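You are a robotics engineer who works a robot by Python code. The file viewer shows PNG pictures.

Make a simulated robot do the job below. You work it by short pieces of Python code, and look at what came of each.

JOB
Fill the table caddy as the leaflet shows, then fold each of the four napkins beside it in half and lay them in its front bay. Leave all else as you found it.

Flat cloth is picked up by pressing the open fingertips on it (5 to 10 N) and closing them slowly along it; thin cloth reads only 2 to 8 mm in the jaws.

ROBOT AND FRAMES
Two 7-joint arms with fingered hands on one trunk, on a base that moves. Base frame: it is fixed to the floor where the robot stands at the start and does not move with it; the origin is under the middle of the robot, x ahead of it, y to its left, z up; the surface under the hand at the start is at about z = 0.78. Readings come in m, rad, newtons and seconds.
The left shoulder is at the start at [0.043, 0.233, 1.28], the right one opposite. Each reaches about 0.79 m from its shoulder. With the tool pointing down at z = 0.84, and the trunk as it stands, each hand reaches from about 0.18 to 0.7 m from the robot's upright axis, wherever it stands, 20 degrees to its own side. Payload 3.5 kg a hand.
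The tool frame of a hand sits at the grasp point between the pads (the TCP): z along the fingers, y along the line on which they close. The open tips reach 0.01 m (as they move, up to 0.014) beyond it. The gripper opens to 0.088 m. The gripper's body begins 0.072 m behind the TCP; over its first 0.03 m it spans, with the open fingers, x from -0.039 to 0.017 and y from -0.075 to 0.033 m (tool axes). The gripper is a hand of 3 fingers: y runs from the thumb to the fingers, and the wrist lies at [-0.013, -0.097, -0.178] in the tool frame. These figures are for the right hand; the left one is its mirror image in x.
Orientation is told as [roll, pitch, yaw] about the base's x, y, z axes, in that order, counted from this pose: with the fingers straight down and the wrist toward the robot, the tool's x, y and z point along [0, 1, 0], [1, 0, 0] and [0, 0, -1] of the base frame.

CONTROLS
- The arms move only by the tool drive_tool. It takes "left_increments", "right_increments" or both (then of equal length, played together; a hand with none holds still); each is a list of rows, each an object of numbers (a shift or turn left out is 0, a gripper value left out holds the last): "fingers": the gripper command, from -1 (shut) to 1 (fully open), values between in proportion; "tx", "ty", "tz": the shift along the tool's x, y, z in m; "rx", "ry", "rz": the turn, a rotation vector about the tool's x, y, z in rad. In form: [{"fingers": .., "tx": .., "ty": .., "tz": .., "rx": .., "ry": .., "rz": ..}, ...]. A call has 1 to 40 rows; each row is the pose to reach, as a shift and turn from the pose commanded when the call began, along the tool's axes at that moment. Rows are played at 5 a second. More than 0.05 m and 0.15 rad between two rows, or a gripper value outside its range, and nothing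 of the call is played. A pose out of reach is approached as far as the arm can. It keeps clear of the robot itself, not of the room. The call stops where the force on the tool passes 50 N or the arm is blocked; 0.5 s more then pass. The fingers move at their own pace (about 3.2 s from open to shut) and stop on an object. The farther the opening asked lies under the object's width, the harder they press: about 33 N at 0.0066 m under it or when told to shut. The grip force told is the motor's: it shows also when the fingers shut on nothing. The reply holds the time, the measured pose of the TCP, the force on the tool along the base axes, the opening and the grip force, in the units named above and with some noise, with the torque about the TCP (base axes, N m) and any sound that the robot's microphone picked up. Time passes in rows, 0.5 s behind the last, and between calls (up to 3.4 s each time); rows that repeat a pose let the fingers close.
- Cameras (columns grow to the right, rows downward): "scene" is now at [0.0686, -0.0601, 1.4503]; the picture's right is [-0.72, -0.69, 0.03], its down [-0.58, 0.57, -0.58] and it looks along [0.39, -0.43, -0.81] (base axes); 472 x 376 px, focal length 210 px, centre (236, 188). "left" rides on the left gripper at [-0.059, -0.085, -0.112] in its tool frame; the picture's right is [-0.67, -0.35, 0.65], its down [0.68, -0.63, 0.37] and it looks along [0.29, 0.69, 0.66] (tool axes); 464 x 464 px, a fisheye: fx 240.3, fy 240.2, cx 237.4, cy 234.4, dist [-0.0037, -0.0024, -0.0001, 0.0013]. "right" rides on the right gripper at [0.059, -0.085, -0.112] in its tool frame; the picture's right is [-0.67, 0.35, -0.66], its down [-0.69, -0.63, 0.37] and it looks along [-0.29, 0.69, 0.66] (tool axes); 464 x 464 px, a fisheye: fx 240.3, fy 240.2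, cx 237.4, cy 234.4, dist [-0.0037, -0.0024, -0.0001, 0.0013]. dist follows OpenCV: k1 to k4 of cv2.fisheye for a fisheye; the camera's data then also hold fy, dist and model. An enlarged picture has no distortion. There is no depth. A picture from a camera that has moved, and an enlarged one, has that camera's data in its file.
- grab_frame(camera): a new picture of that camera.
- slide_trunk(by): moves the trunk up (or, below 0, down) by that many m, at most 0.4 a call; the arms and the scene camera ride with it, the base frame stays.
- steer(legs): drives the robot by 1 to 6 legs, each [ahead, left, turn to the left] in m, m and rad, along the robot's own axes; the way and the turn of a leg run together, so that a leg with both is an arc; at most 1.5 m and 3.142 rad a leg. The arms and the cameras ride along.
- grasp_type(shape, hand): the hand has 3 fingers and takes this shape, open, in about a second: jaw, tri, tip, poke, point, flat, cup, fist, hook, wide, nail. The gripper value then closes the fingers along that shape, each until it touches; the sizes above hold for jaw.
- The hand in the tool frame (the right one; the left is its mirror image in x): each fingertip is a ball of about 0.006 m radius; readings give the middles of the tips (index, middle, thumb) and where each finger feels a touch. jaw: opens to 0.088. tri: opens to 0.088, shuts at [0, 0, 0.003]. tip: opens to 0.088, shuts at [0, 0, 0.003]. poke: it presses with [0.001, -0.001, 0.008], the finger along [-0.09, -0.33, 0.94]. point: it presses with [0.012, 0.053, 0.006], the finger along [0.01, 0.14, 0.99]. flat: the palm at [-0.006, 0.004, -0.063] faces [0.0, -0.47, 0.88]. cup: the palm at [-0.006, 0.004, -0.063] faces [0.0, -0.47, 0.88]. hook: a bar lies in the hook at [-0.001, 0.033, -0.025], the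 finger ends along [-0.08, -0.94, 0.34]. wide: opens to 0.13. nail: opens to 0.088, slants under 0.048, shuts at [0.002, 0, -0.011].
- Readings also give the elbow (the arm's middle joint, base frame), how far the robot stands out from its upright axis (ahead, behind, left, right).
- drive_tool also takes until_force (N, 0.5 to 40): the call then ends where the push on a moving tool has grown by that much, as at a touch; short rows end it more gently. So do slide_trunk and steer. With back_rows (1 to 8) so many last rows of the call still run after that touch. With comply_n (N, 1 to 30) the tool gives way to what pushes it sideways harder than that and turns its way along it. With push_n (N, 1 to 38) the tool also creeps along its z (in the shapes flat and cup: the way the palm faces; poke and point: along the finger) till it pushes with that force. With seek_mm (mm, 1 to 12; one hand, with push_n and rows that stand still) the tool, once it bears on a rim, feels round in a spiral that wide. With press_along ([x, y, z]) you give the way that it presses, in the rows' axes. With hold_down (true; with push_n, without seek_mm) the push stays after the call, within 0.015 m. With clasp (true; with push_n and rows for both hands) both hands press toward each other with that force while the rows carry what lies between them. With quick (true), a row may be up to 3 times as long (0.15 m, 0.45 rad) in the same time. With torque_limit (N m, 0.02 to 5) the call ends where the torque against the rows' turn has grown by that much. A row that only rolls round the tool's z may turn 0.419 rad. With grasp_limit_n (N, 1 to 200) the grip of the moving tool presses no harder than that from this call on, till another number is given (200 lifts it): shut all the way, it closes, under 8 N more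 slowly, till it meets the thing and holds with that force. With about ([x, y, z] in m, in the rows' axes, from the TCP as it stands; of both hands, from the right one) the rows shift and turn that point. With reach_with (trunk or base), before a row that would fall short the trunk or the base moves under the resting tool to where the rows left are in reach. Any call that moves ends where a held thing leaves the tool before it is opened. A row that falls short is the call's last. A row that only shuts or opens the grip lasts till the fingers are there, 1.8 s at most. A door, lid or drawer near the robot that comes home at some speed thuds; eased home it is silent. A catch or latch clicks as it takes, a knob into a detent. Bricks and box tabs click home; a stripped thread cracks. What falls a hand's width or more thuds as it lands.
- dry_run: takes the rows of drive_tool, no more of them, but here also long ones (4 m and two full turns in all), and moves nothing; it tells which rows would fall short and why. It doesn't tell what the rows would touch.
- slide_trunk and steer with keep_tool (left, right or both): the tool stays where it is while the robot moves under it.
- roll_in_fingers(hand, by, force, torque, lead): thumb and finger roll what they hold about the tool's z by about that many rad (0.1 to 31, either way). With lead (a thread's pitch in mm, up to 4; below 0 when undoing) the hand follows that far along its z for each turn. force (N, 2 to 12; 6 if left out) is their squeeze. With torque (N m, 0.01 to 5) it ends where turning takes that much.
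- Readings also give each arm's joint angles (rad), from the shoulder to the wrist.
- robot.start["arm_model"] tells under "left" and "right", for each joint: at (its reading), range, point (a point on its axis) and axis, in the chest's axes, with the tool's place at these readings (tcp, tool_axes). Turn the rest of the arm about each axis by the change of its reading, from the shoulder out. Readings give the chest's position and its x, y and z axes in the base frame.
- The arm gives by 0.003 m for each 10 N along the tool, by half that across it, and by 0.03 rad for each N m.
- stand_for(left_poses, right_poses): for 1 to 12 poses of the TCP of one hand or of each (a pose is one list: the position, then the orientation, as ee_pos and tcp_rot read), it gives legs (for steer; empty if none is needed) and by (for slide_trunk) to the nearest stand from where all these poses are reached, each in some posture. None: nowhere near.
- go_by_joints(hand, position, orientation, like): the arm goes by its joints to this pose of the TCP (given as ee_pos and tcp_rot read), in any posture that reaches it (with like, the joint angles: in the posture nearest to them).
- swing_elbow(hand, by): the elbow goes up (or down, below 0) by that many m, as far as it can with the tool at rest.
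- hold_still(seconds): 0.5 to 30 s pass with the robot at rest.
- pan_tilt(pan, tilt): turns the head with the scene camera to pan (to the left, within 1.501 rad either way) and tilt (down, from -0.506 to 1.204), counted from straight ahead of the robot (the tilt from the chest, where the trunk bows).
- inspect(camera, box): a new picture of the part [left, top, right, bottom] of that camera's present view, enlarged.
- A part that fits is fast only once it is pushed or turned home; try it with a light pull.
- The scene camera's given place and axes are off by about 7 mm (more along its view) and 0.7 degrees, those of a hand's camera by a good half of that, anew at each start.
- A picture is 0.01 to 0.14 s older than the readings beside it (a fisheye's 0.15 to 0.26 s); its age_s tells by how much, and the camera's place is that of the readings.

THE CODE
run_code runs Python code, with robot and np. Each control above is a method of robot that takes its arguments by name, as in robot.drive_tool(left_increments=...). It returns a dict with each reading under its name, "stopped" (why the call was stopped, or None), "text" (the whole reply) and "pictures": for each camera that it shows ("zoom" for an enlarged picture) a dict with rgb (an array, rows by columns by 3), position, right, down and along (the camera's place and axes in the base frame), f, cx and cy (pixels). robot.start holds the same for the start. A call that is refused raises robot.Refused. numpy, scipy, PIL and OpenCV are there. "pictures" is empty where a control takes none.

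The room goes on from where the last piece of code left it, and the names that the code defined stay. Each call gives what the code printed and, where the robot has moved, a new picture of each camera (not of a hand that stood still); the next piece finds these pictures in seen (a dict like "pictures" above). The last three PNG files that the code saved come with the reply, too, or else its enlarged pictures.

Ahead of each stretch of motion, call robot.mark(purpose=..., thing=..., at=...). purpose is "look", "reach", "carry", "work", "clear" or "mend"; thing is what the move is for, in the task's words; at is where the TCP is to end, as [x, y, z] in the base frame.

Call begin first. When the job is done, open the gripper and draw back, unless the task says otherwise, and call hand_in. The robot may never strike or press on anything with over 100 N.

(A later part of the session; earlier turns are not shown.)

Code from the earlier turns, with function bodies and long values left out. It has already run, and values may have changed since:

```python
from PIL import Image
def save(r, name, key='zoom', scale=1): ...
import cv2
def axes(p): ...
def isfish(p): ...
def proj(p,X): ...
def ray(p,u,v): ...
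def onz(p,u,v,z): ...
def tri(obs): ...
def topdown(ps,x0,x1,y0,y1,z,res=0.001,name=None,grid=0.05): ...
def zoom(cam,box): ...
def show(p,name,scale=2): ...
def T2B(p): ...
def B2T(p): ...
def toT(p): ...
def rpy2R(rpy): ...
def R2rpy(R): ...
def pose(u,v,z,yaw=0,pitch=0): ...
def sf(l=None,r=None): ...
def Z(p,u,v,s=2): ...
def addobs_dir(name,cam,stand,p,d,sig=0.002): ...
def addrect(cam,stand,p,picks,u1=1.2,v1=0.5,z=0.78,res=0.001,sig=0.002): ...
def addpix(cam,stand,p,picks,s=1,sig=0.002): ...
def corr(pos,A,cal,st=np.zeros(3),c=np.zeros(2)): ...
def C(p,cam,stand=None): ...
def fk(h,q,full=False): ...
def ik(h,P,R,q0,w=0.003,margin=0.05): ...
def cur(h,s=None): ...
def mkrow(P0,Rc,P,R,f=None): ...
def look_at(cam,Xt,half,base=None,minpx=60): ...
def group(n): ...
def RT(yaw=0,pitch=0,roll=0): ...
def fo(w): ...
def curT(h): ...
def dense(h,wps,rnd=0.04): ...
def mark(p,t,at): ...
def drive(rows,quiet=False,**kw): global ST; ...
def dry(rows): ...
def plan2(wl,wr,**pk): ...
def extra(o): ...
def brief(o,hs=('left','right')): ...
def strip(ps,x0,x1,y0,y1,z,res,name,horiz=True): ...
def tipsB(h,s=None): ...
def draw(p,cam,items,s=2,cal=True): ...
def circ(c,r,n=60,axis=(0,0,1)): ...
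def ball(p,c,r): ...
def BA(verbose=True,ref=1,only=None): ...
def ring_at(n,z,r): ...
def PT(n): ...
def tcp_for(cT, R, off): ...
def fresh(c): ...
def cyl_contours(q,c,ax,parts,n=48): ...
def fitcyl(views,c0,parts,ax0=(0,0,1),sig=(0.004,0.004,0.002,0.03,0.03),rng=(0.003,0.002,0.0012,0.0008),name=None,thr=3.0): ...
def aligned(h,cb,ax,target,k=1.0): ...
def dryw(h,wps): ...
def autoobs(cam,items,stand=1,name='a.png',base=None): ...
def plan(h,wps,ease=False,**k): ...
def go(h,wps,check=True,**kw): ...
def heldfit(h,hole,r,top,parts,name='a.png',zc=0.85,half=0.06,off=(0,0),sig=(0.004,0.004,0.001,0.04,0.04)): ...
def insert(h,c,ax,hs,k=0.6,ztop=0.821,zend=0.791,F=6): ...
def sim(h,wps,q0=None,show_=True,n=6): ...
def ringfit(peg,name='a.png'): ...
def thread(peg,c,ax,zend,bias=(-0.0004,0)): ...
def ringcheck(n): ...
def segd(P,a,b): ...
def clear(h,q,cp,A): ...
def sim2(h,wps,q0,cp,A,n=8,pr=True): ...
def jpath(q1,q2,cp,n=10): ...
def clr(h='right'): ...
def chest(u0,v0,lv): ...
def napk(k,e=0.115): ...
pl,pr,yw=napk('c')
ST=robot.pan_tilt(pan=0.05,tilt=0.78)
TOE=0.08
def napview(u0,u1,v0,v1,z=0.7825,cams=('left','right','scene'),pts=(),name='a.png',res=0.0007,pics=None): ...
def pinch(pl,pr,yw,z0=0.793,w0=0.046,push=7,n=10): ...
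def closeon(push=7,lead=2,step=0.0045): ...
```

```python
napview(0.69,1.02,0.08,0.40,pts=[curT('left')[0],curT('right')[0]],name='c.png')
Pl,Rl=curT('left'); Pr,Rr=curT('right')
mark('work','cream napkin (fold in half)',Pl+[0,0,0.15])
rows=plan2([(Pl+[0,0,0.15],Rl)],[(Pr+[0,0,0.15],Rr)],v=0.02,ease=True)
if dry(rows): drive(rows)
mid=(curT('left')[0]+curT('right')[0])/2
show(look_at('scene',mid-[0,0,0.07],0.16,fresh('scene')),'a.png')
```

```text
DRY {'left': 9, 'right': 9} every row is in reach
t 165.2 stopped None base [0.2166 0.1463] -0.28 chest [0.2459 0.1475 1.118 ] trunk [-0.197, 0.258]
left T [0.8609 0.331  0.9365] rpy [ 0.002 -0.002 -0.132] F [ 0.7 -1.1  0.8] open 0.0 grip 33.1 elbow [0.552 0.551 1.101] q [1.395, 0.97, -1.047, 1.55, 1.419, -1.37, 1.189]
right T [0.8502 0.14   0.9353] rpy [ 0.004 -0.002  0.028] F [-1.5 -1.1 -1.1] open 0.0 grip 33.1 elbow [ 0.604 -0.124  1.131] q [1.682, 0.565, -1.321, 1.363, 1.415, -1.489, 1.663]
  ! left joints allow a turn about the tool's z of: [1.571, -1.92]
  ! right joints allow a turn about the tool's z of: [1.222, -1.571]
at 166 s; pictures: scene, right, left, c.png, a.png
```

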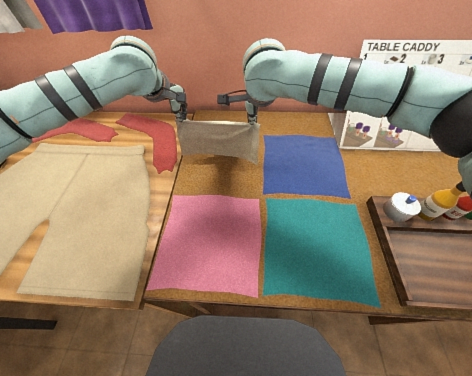

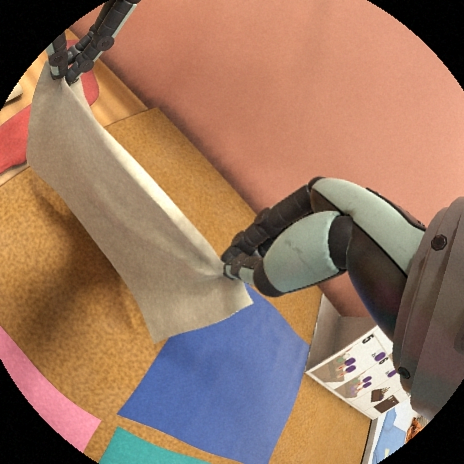

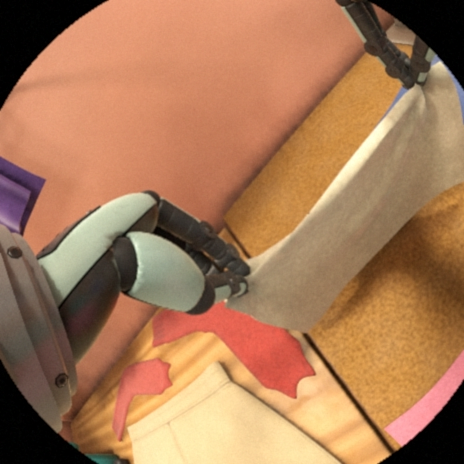

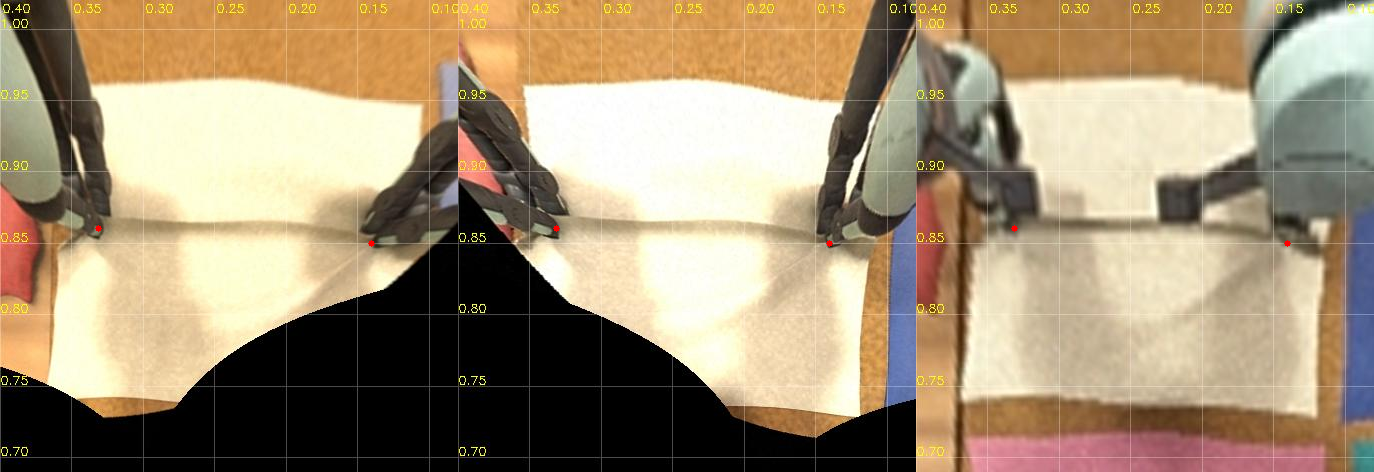

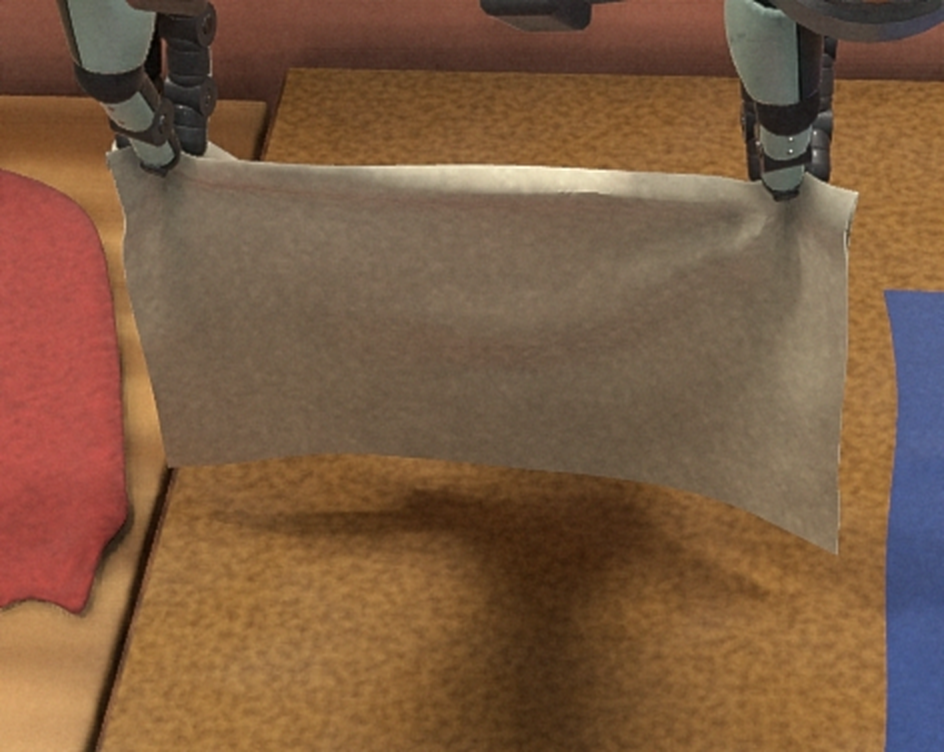

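```python
zs=look_at('scene',mid-[0,0,0.07],0.16); 
zr=look_at('right',[0.85,0.13,0.86],0.08); zl=look_at('left',[0.86,0.34,0.86],0.08)
show(zr,'a.png'); show(zl,'b.png')
for n,obs in (('NR',[Z(C(zs,'scene'),837,553),(C(seen['right'],'right'),155,343)]),('NL',[Z(C(zs,'scene'),170,467),(C(seen['left'],'left'),305,333),(C(seen['right'],'right'),27,160)]),('topR',[Z(C(zs,'scene'),857,193),(C(seen['right'],'right'),253,304)])):
    X,e=tri(obs); print(n,B2T(X),e)
```

```text
NR [0.8123 0.1164 0.8078] [0.0002, 0.0002]
NL [0.8525 0.3593 0.802 ] [0.0014, 0.0014, 0.0008]
topR [0.8373 0.1188 0.9395] [0.0001, 0.0001]
at 166 s; pictures: a.png, b.png
```

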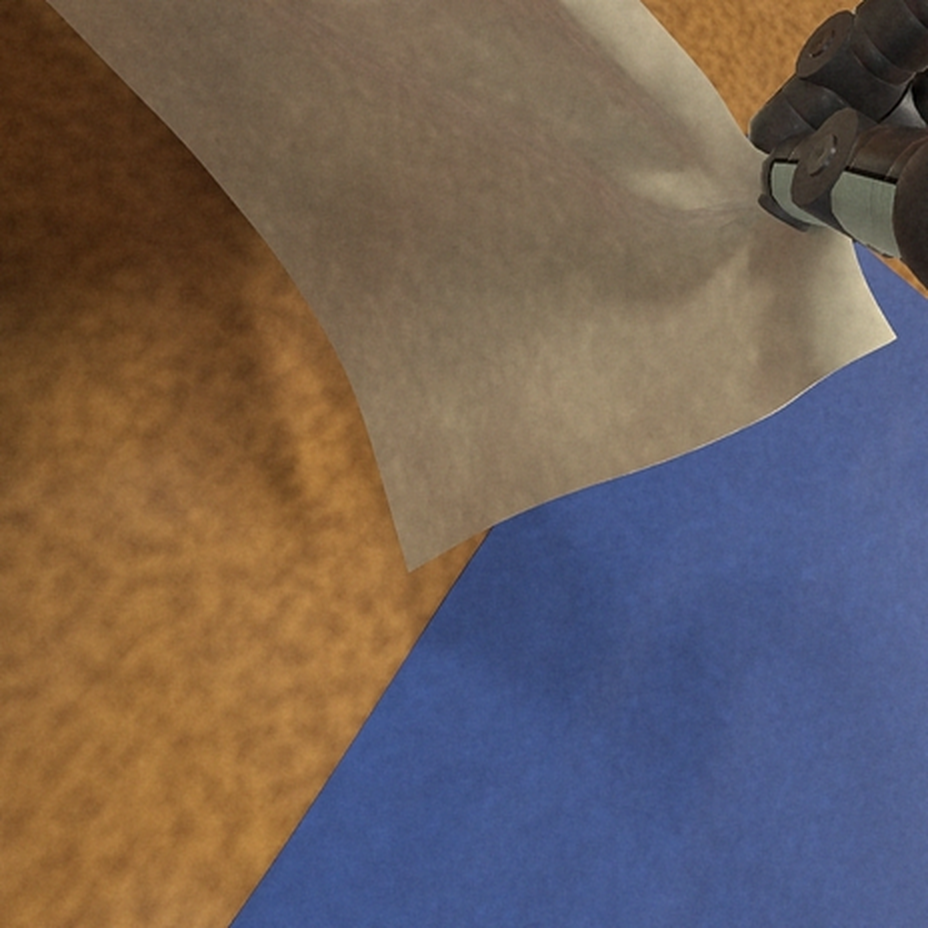

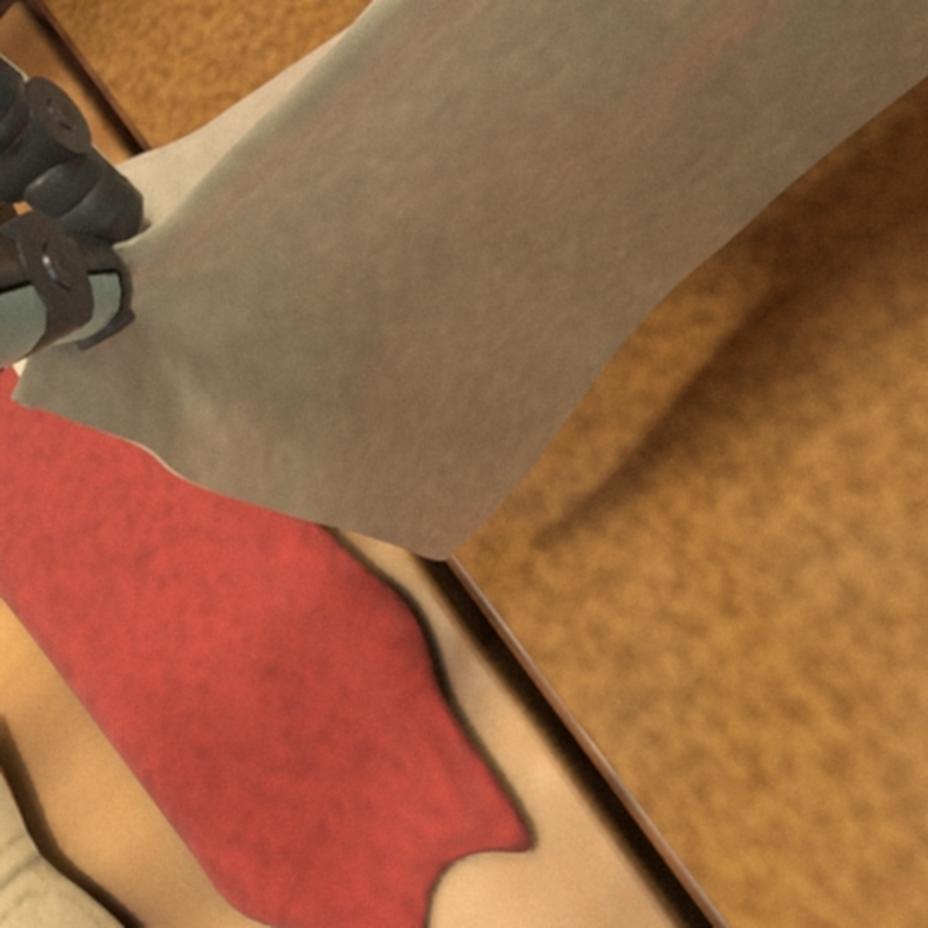

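```python
BY=-0.019; VB=-0.365
def pair(u,v,z,yaw=BY,pitch=0,sp=None):
    sp=sp or SP; d=np.array([-np.sin(yaw),np.cos(yaw),0])*sp/2; c=np.array([u,v,z])
    return (c+d,RT(yaw-TOE,pitch)),(c-d,RT(yaw+TOE,pitch))
def gopair(ps,f=None,check=True,rnd=0.04,kw={},**pk):
    wl=[(p[0][0],p[0][1],f,rnd) for p in ps]; wr=[(p[1][0],p[1][1],f,rnd) for p in ps]
    rows=plan2(wl,wr,**pk)
    if check and not dry(rows): raise Exception('short')
    return drive(rows,**kw)
def baseT(): return B2T([*ST['robot x, y, heading'][:2],0])[:2]
def steer_to(u,v):
    global ST
    x,y,hd=ST['robot x, y, heading']; d=T2B([u,v,0])[:2]-np.array([x,y]); c_,s_=np.cos(hd),np.sin(hd)
    ST=robot.steer(legs=[[float(c_*d[0]+s_*d[1]),float(-s_*d[0]+c_*d[1]),0.0]]); brief(ST)
SP=np.linalg.norm((curT('left')[0]-curT('right')[0])[:2]); print(SP)
b=baseT()
mark('carry','cream napkin',[0.587,VB+SP/2,0.82])
gopair([pair(b[0]+0.47,b[1],0.96)],v=0.03,vend=0.015)
steer_to(-0.03,VB)
mid=(curT('left')[0]+curT('right')[0])/2
show(look_at('scene',mid-[0,0,0.07],0.18,fresh('scene')),'a.png')
```

```text
0.1912828272480308
DRY {'left': 8, 'right': 8} every row is in reach
t 168.7 stopped None base [0.2166 0.1463] -0.28 chest [0.2451 0.1469 1.118 ] trunk [-0.197, 0.258]
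left T [0.6887 0.2421 0.9585] rpy [ 0.    -0.005 -0.096] F [0.5 0.1 1.3] open 0.0 grip 32.4 elbow [0.555 0.55  1.135] q [1.525, 1.009, -1.169, 2.238, 1.531, -1.824, 2.049]
right T [0.6849 0.0503 0.96  ] rpy [ 0.004 -0.002  0.063] F [0.4 0.1 0.5] open 0.0 grip 33.3 elbow [ 0.553 -0.253  1.172] q [1.681, 1.047, -1.342, 2.253, 1.529, -1.714, 2.112]
  ! left joints allow a turn about the tool's z of: [2.443, -0.698]
  ! right joints allow a turn about the tool's z of: [1.571, -2.443]
t 172.6 stopped None base [-0.0288 -0.3643] -0.279 chest [-0.002  -0.366   1.1181] trunk [-0.197, 0.258]
left T [ 0.4415 -0.2716  0.9595] rpy [ 0.    -0.007 -0.097] F [ 0.9 -2.4 -1.1] open 0.0 grip 33.1 elbow [0.308 0.036 1.135] q [1.529, 1.007, -1.169, 2.238, 1.532, -1.826, 2.051]
right T [ 0.4372 -0.4632  0.9605] rpy [ 0.004 -0.002  0.061] F [-1.  -2.2 -1.1] open 0.0 grip 32.2 elbow [ 0.306 -0.766  1.173] q [1.681, 1.049, -1.342, 2.255, 1.529, -1.716, 2.114]
at 174 s; pictures: scene, right, left, a.png
```

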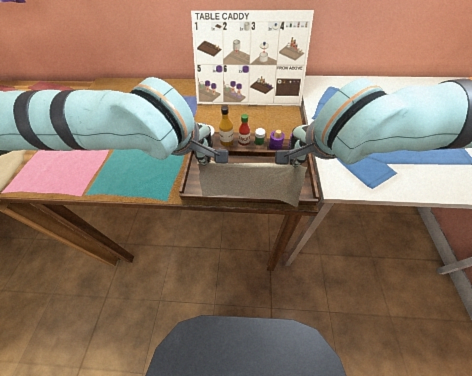

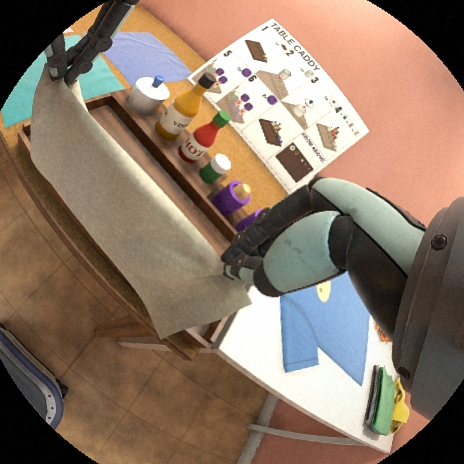

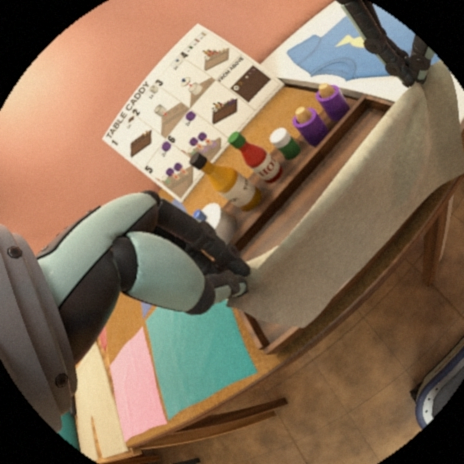

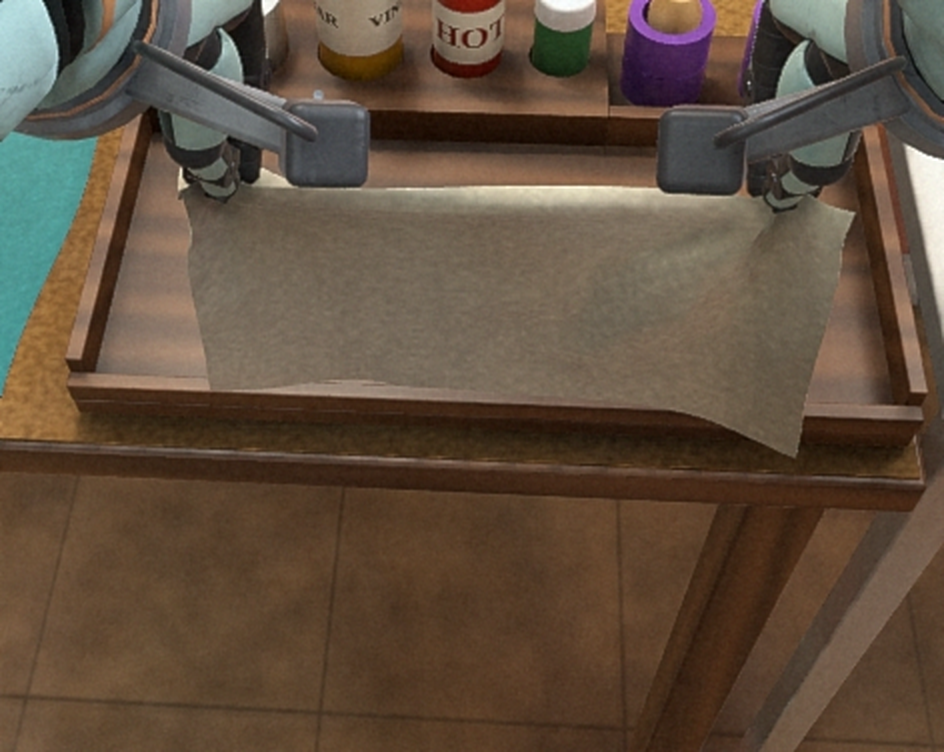

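```python
gopair([pair(0.432,VB,0.925),pair(0.455,VB,0.893),pair(0.52,VB,0.855),pair(0.568,VB,0.83)],v=0.016,rnd=0.02,ease=True)
show(look_at('scene',[0.53,VB,0.81],0.16,fresh('scene')),'a.png')
show(look_at('left',[0.55,VB+0.07,0.81],0.09,fresh('left')),'b.png')
show(look_at('right',[0.55,VB-0.07,0.81],0.09,fresh('right')),'c.png')
```

```text
DRY {'left': 14, 'right': 14} every row is in reach
t 177.7 stopped None base [-0.0288 -0.3643] -0.279 chest [-0.0009 -0.3653  1.1181] trunk [-0.197, 0.258]
left T [ 0.5699 -0.2684  0.8297] rpy [ 0.     0.    -0.101] F [ 1.7 -1.6  1.3] open 0.0 grip 32.7 elbow [ 0.32  -0.004  1.047] q [1.306, 0.766, -1.211, 1.625, 1.114, -1.37, 1.557]
right T [ 0.5664 -0.4598  0.83  ] rpy [ 0.002 -0.002  0.063] F [-0.5 -2.2  1.5] open 0.0 grip 33.4 elbow [ 0.329 -0.723  1.077] q [1.422, 0.789, -1.379, 1.641, 1.136, -1.312, 1.686]
  ! left joints allow a turn about the tool's z of: [1.92, -1.222]
  ! right joints allow a turn about the tool's z of: [1.222, -2.094]
at 178 s; pictures: scene, right, left, a.png, b.png, c.png
```

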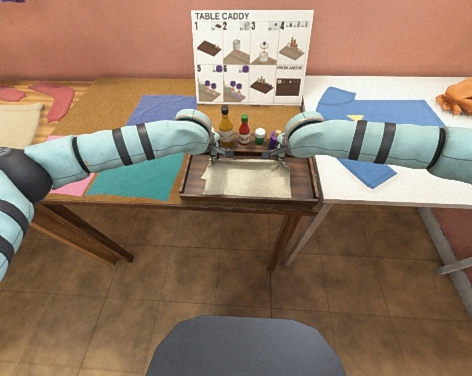

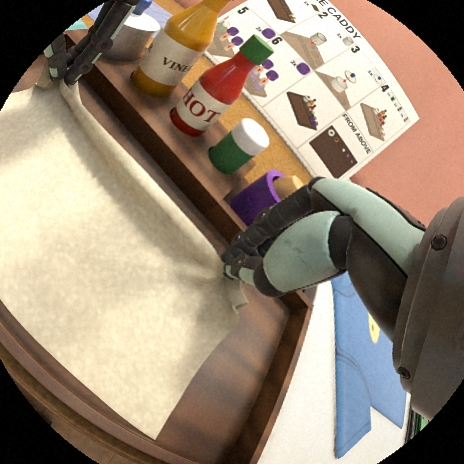

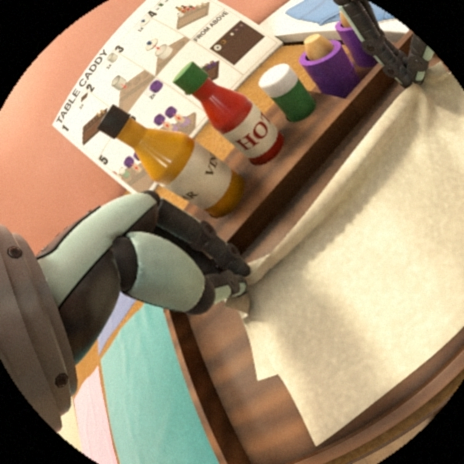

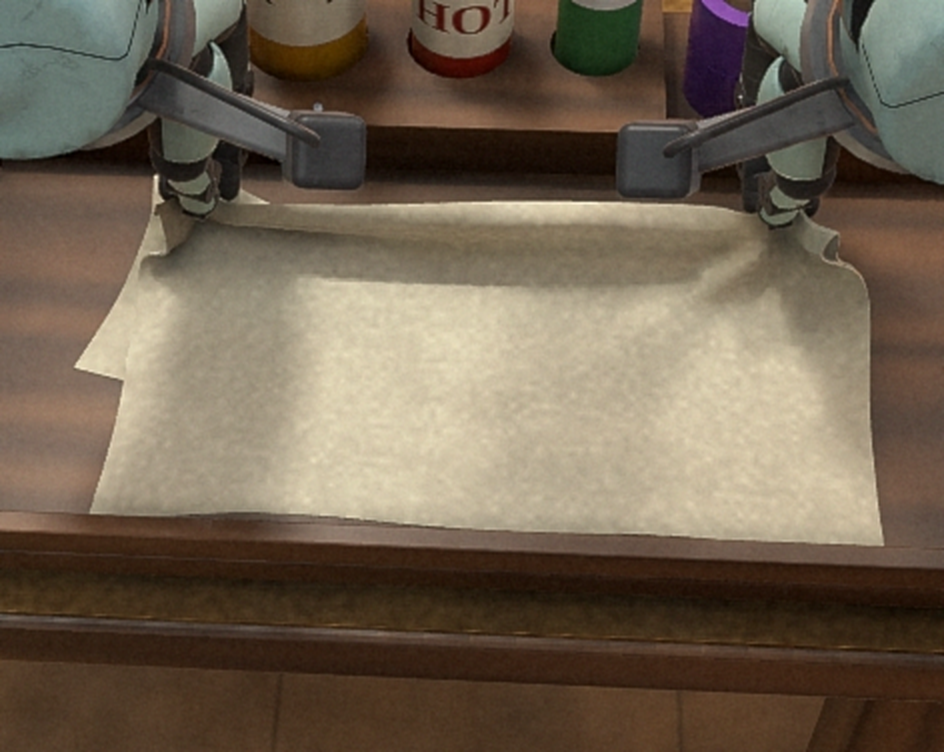

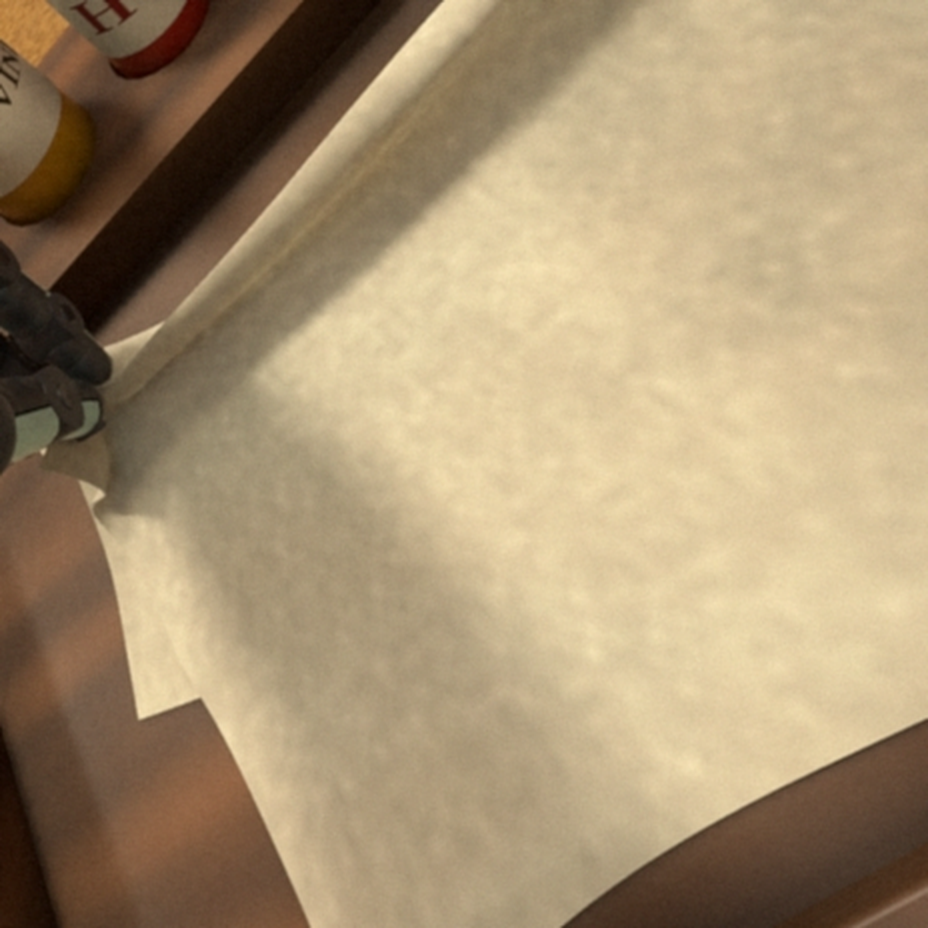

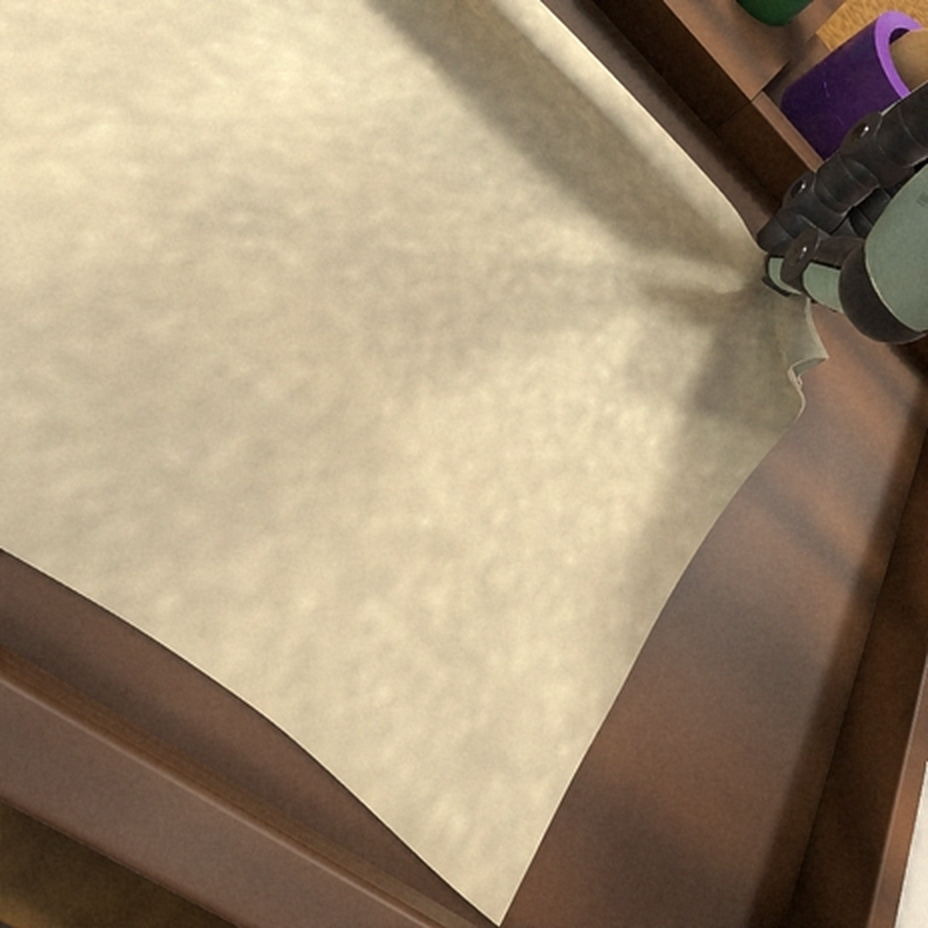

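```python
zs=look_at('scene',[0.53,VB,0.81],0.16)
napview(0.43,0.64,-0.53,-0.2,z=0.797,pics={'scene':zs},pts=[curT('left')[0],curT('right')[0]],name='a.png',res=0.0006)
pL=C(seen['left'],'left'); pR=C(seen['right'],'right'); pS=C(zs,'scene')
print('F left corner',B2T(tri([Z(pS,75,368),(pL,258,380)])[0]))
print('N left corner',B2T(onz(pL,314,447,0.798)),'N right',B2T(onz(pR,156,440,0.798)))
```

```text
F left corner [ 0.52   -0.2272  0.7977]
N left corner [ 0.4593 -0.2368  0.798 ] N right [ 0.4532 -0.4886  0.798 ]
at 178 s; pictures: a.png
```

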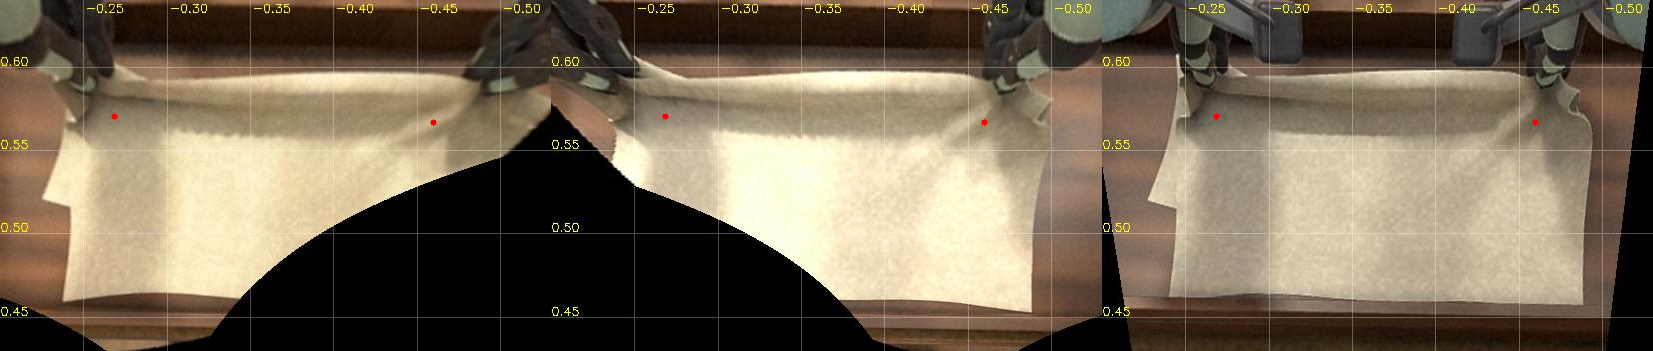

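```python
mark('mend','cream napkin',[0.575,VB+SP/2,0.828])
gopair([pair(0.50,VB,0.915),pair(0.43,VB,0.958),pair(0.385,VB,0.945),pair(0.385,VB,0.89)],v=0.025,rnd=0.025,vend=0.012)
z1=look_at('scene',[0.42,VB,0.83],0.17,fresh('scene')); show(z1,'a.png')
```

```text
DRY {'left': 12, 'right': 12} every row is in reach
t 180.6 stopped None base [-0.0288 -0.3643] -0.279 chest [-0.0013 -0.3653  1.1171] trunk [-0.197, 0.258]
left T [ 0.387  -0.2691  0.8899] rpy [ 0.     0.    -0.101] F [ 0.2 -1.7  1.8] open 0.0 grip 33.3 elbow [0.306 0.039 1.097] q [1.412, 0.976, -1.318, 2.407, 1.333, -1.88, 2.265]
right T [ 0.3832 -0.4602  0.8907] rpy [-0.005  0.004  0.061] F [-0.7  0.5  0.7] open 0.0 grip 33.1 elbow [ 0.316 -0.757  1.133] q [1.574, 0.974, -1.482, 2.412, 1.342, -1.817, 2.381]
  ! left joints allow a turn about the tool's z of: [3.142, -0.349]
  ! right joints allow a turn about the tool's z of: [0.349, -3.142]
at 181 s; pictures: scene, right, left, a.png
```

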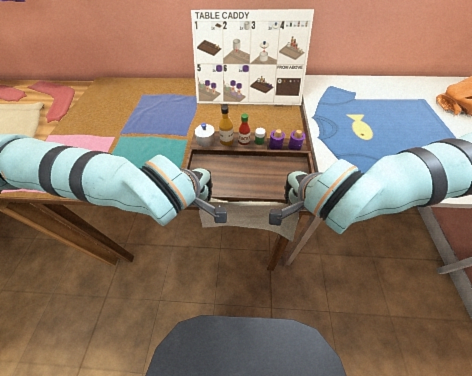

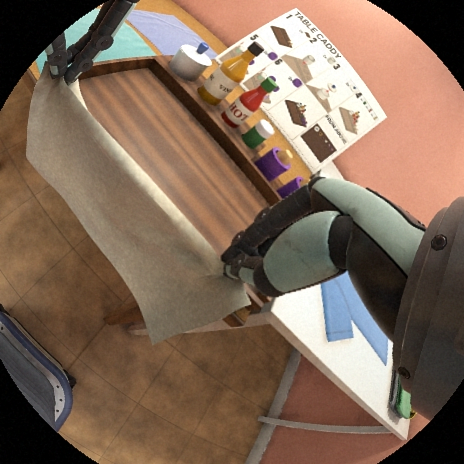

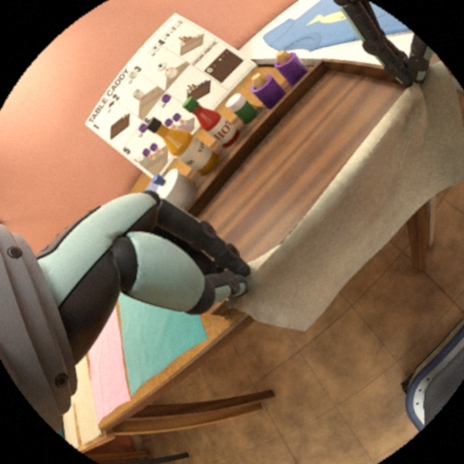

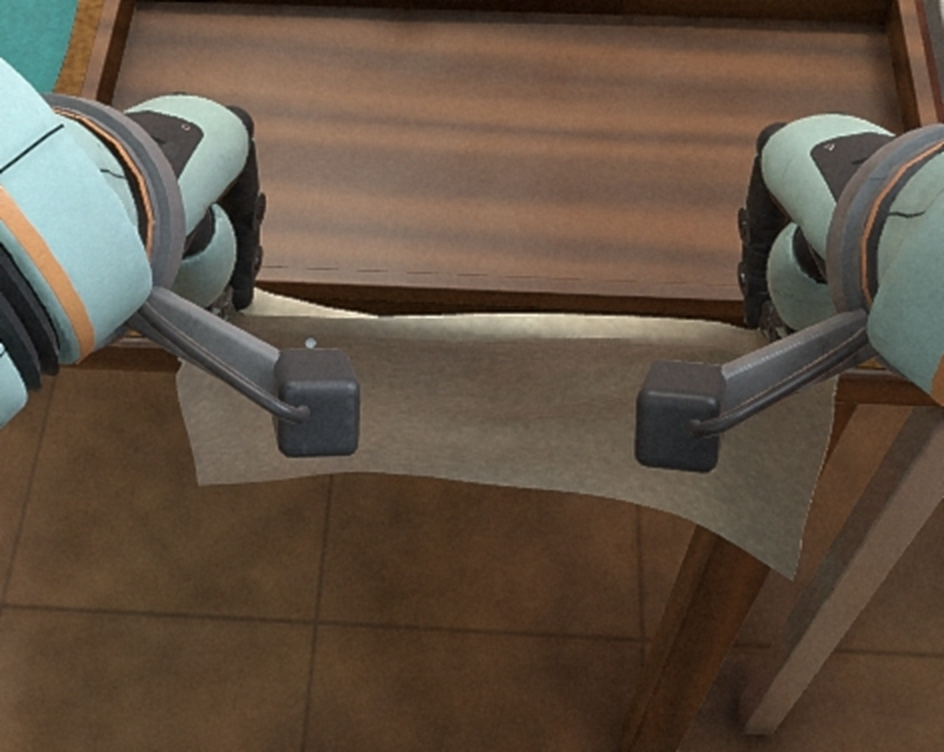

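```python
mark('carry','cream napkin',[0.575,VB+SP/2,0.828])
gopair([pair(0.44,VB,0.868),pair(0.52,VB,0.845),pair(0.574,VB,0.826)],v=0.018,rnd=0.03,ease=True)
def bayview(name='a.png',z=0.797):
    zs=look_at('scene',[0.53,VB,0.81],0.17,fresh('scene'))
    napview(0.43,0.64,-0.53,-0.2,z=z,pics={'scene':zs},pts=[curT('left')[0],curT('right')[0]],name=name,res=0.0006); return zs
zs=bayview('b.png'); show(zs,'a.png')
```

```text
DRY {'left': 13, 'right': 13} every row is in reach
t 184.1 stopped None base [-0.0288 -0.3643] -0.279 chest [-0.0011 -0.3653  1.1184] trunk [-0.197, 0.258]
left T [ 0.5756 -0.2689  0.826 ] rpy [ 0.     0.    -0.101] F [-0.3 -0.5  1.7] open 0.0 grip 33.0 elbow [ 0.323 -0.008  1.053] q [1.332, 0.761, -1.253, 1.59, 1.114, -1.326, 1.55]
right T [ 0.5723 -0.4606  0.8262] rpy [ 0.002 -0.002  0.061] F [-0.2 -1.2  0. ] open 0.0 grip 32.6 elbow [ 0.331 -0.718  1.081] q [1.447, 0.78, -1.421, 1.607, 1.134, -1.267, 1.679]
  ! left joints allow a turn about the tool's z of: [1.92, -1.396]
  ! right joints allow a turn about the tool's z of: [1.222, -1.92]
at 184 s; pictures: scene, right, left, b.png, a.png
```

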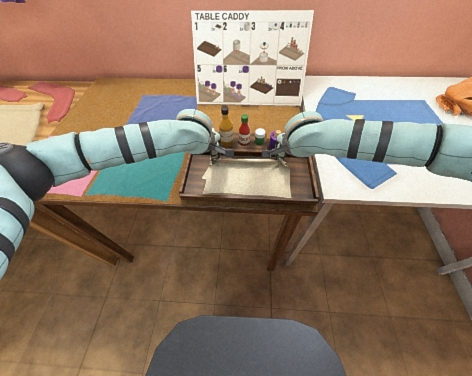

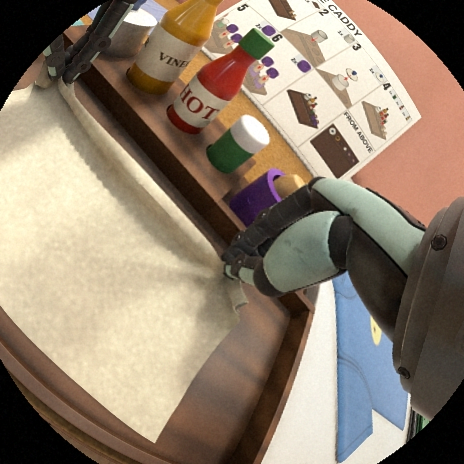

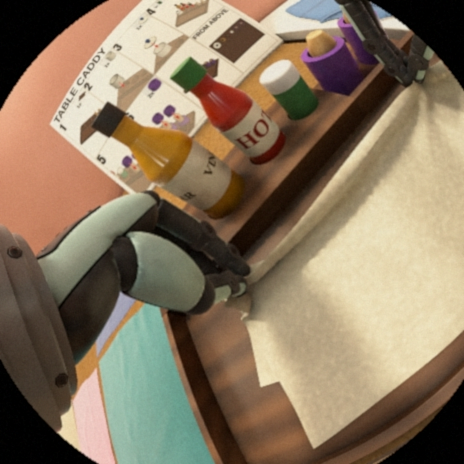

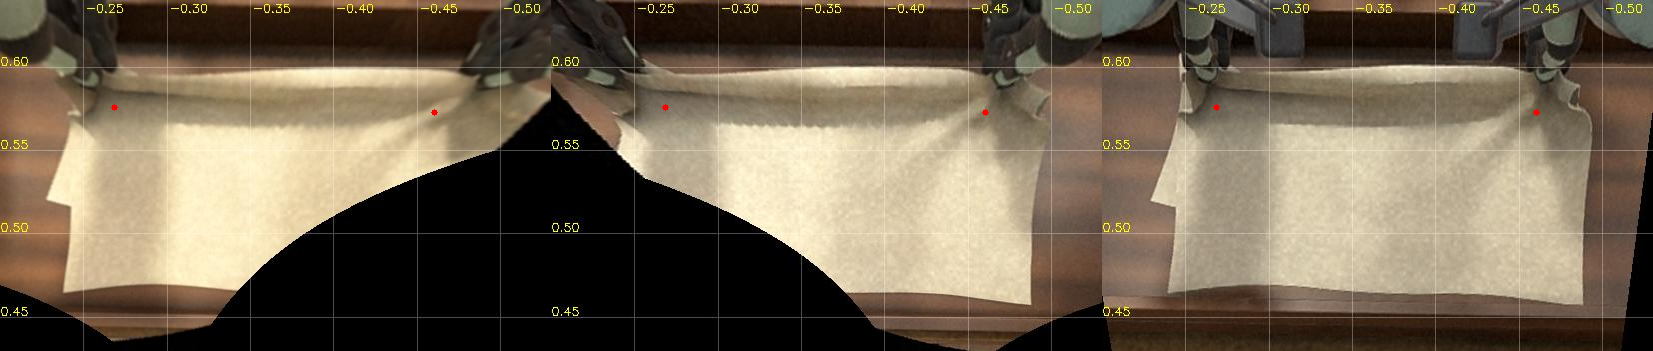

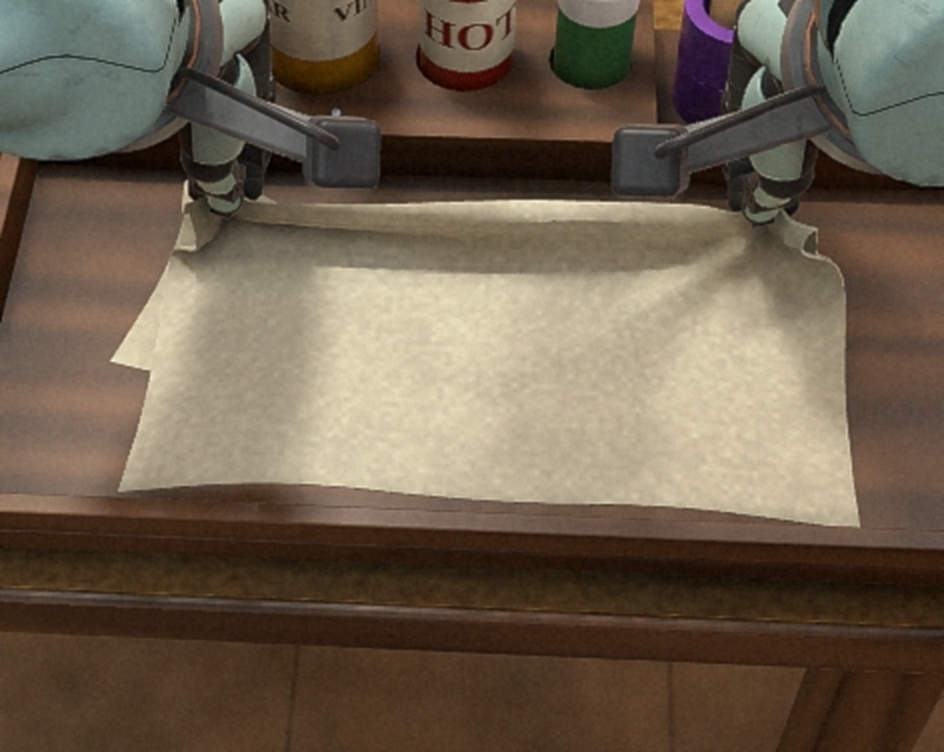

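```python
mark('mend','cream napkin',[0.485,VB+SP/2,0.82])
gopair([pair(0.57,VB,0.91,pitch=-0.1),pair(0.60,VB,0.957,pitch=-0.3),pair(0.62,VB,0.952,pitch=-0.35),pair(0.618,VB,0.918,pitch=-0.35)],v=0.022,rnd=0.02,ease=True)
zs=look_at('scene',[0.58,VB,0.85],0.17,fresh('scene')); show(zs,'a.png')
show(look_at('left',[0.6,VB+0.07,0.84],0.09,fresh('left')),'b.png')
show(look_at('right',[0.6,VB-0.07,0.84],0.09,fresh('right')),'c.png')
```

```text
DRY {'left': 11, 'right': 11} every row is in reach
t 186.5 stopped None base [-0.0288 -0.3643] -0.279 chest [-0.0006 -0.3653  1.1173] trunk [-0.197, 0.258]
left T [ 0.6196 -0.2693  0.9175] rpy [ 0.003 -0.349 -0.096] F [-0.4 -1.4  0.2] open 0.0 grip 33.0 elbow [0.322 0.005 1.072] q [1.374, 0.827, -1.185, 1.705, 0.819, -1.318, 1.677]
right T [ 0.6167 -0.4605  0.9172] rpy [ 0.    -0.351  0.061] F [ 1.7 -1.8  0.6] open 0.0 grip 33.3 elbow [ 0.328 -0.731  1.107] q [1.511, 0.853, -1.379, 1.717, 0.841, -1.293, 1.84]
  ! left joints allow a turn about the tool's z of: [0.698, -1.92]
  ! right joints allow a turn about the tool's z of: [1.745, -0.698]
at 187 s; pictures: scene, right, left, a.png, b.png, c.png
```

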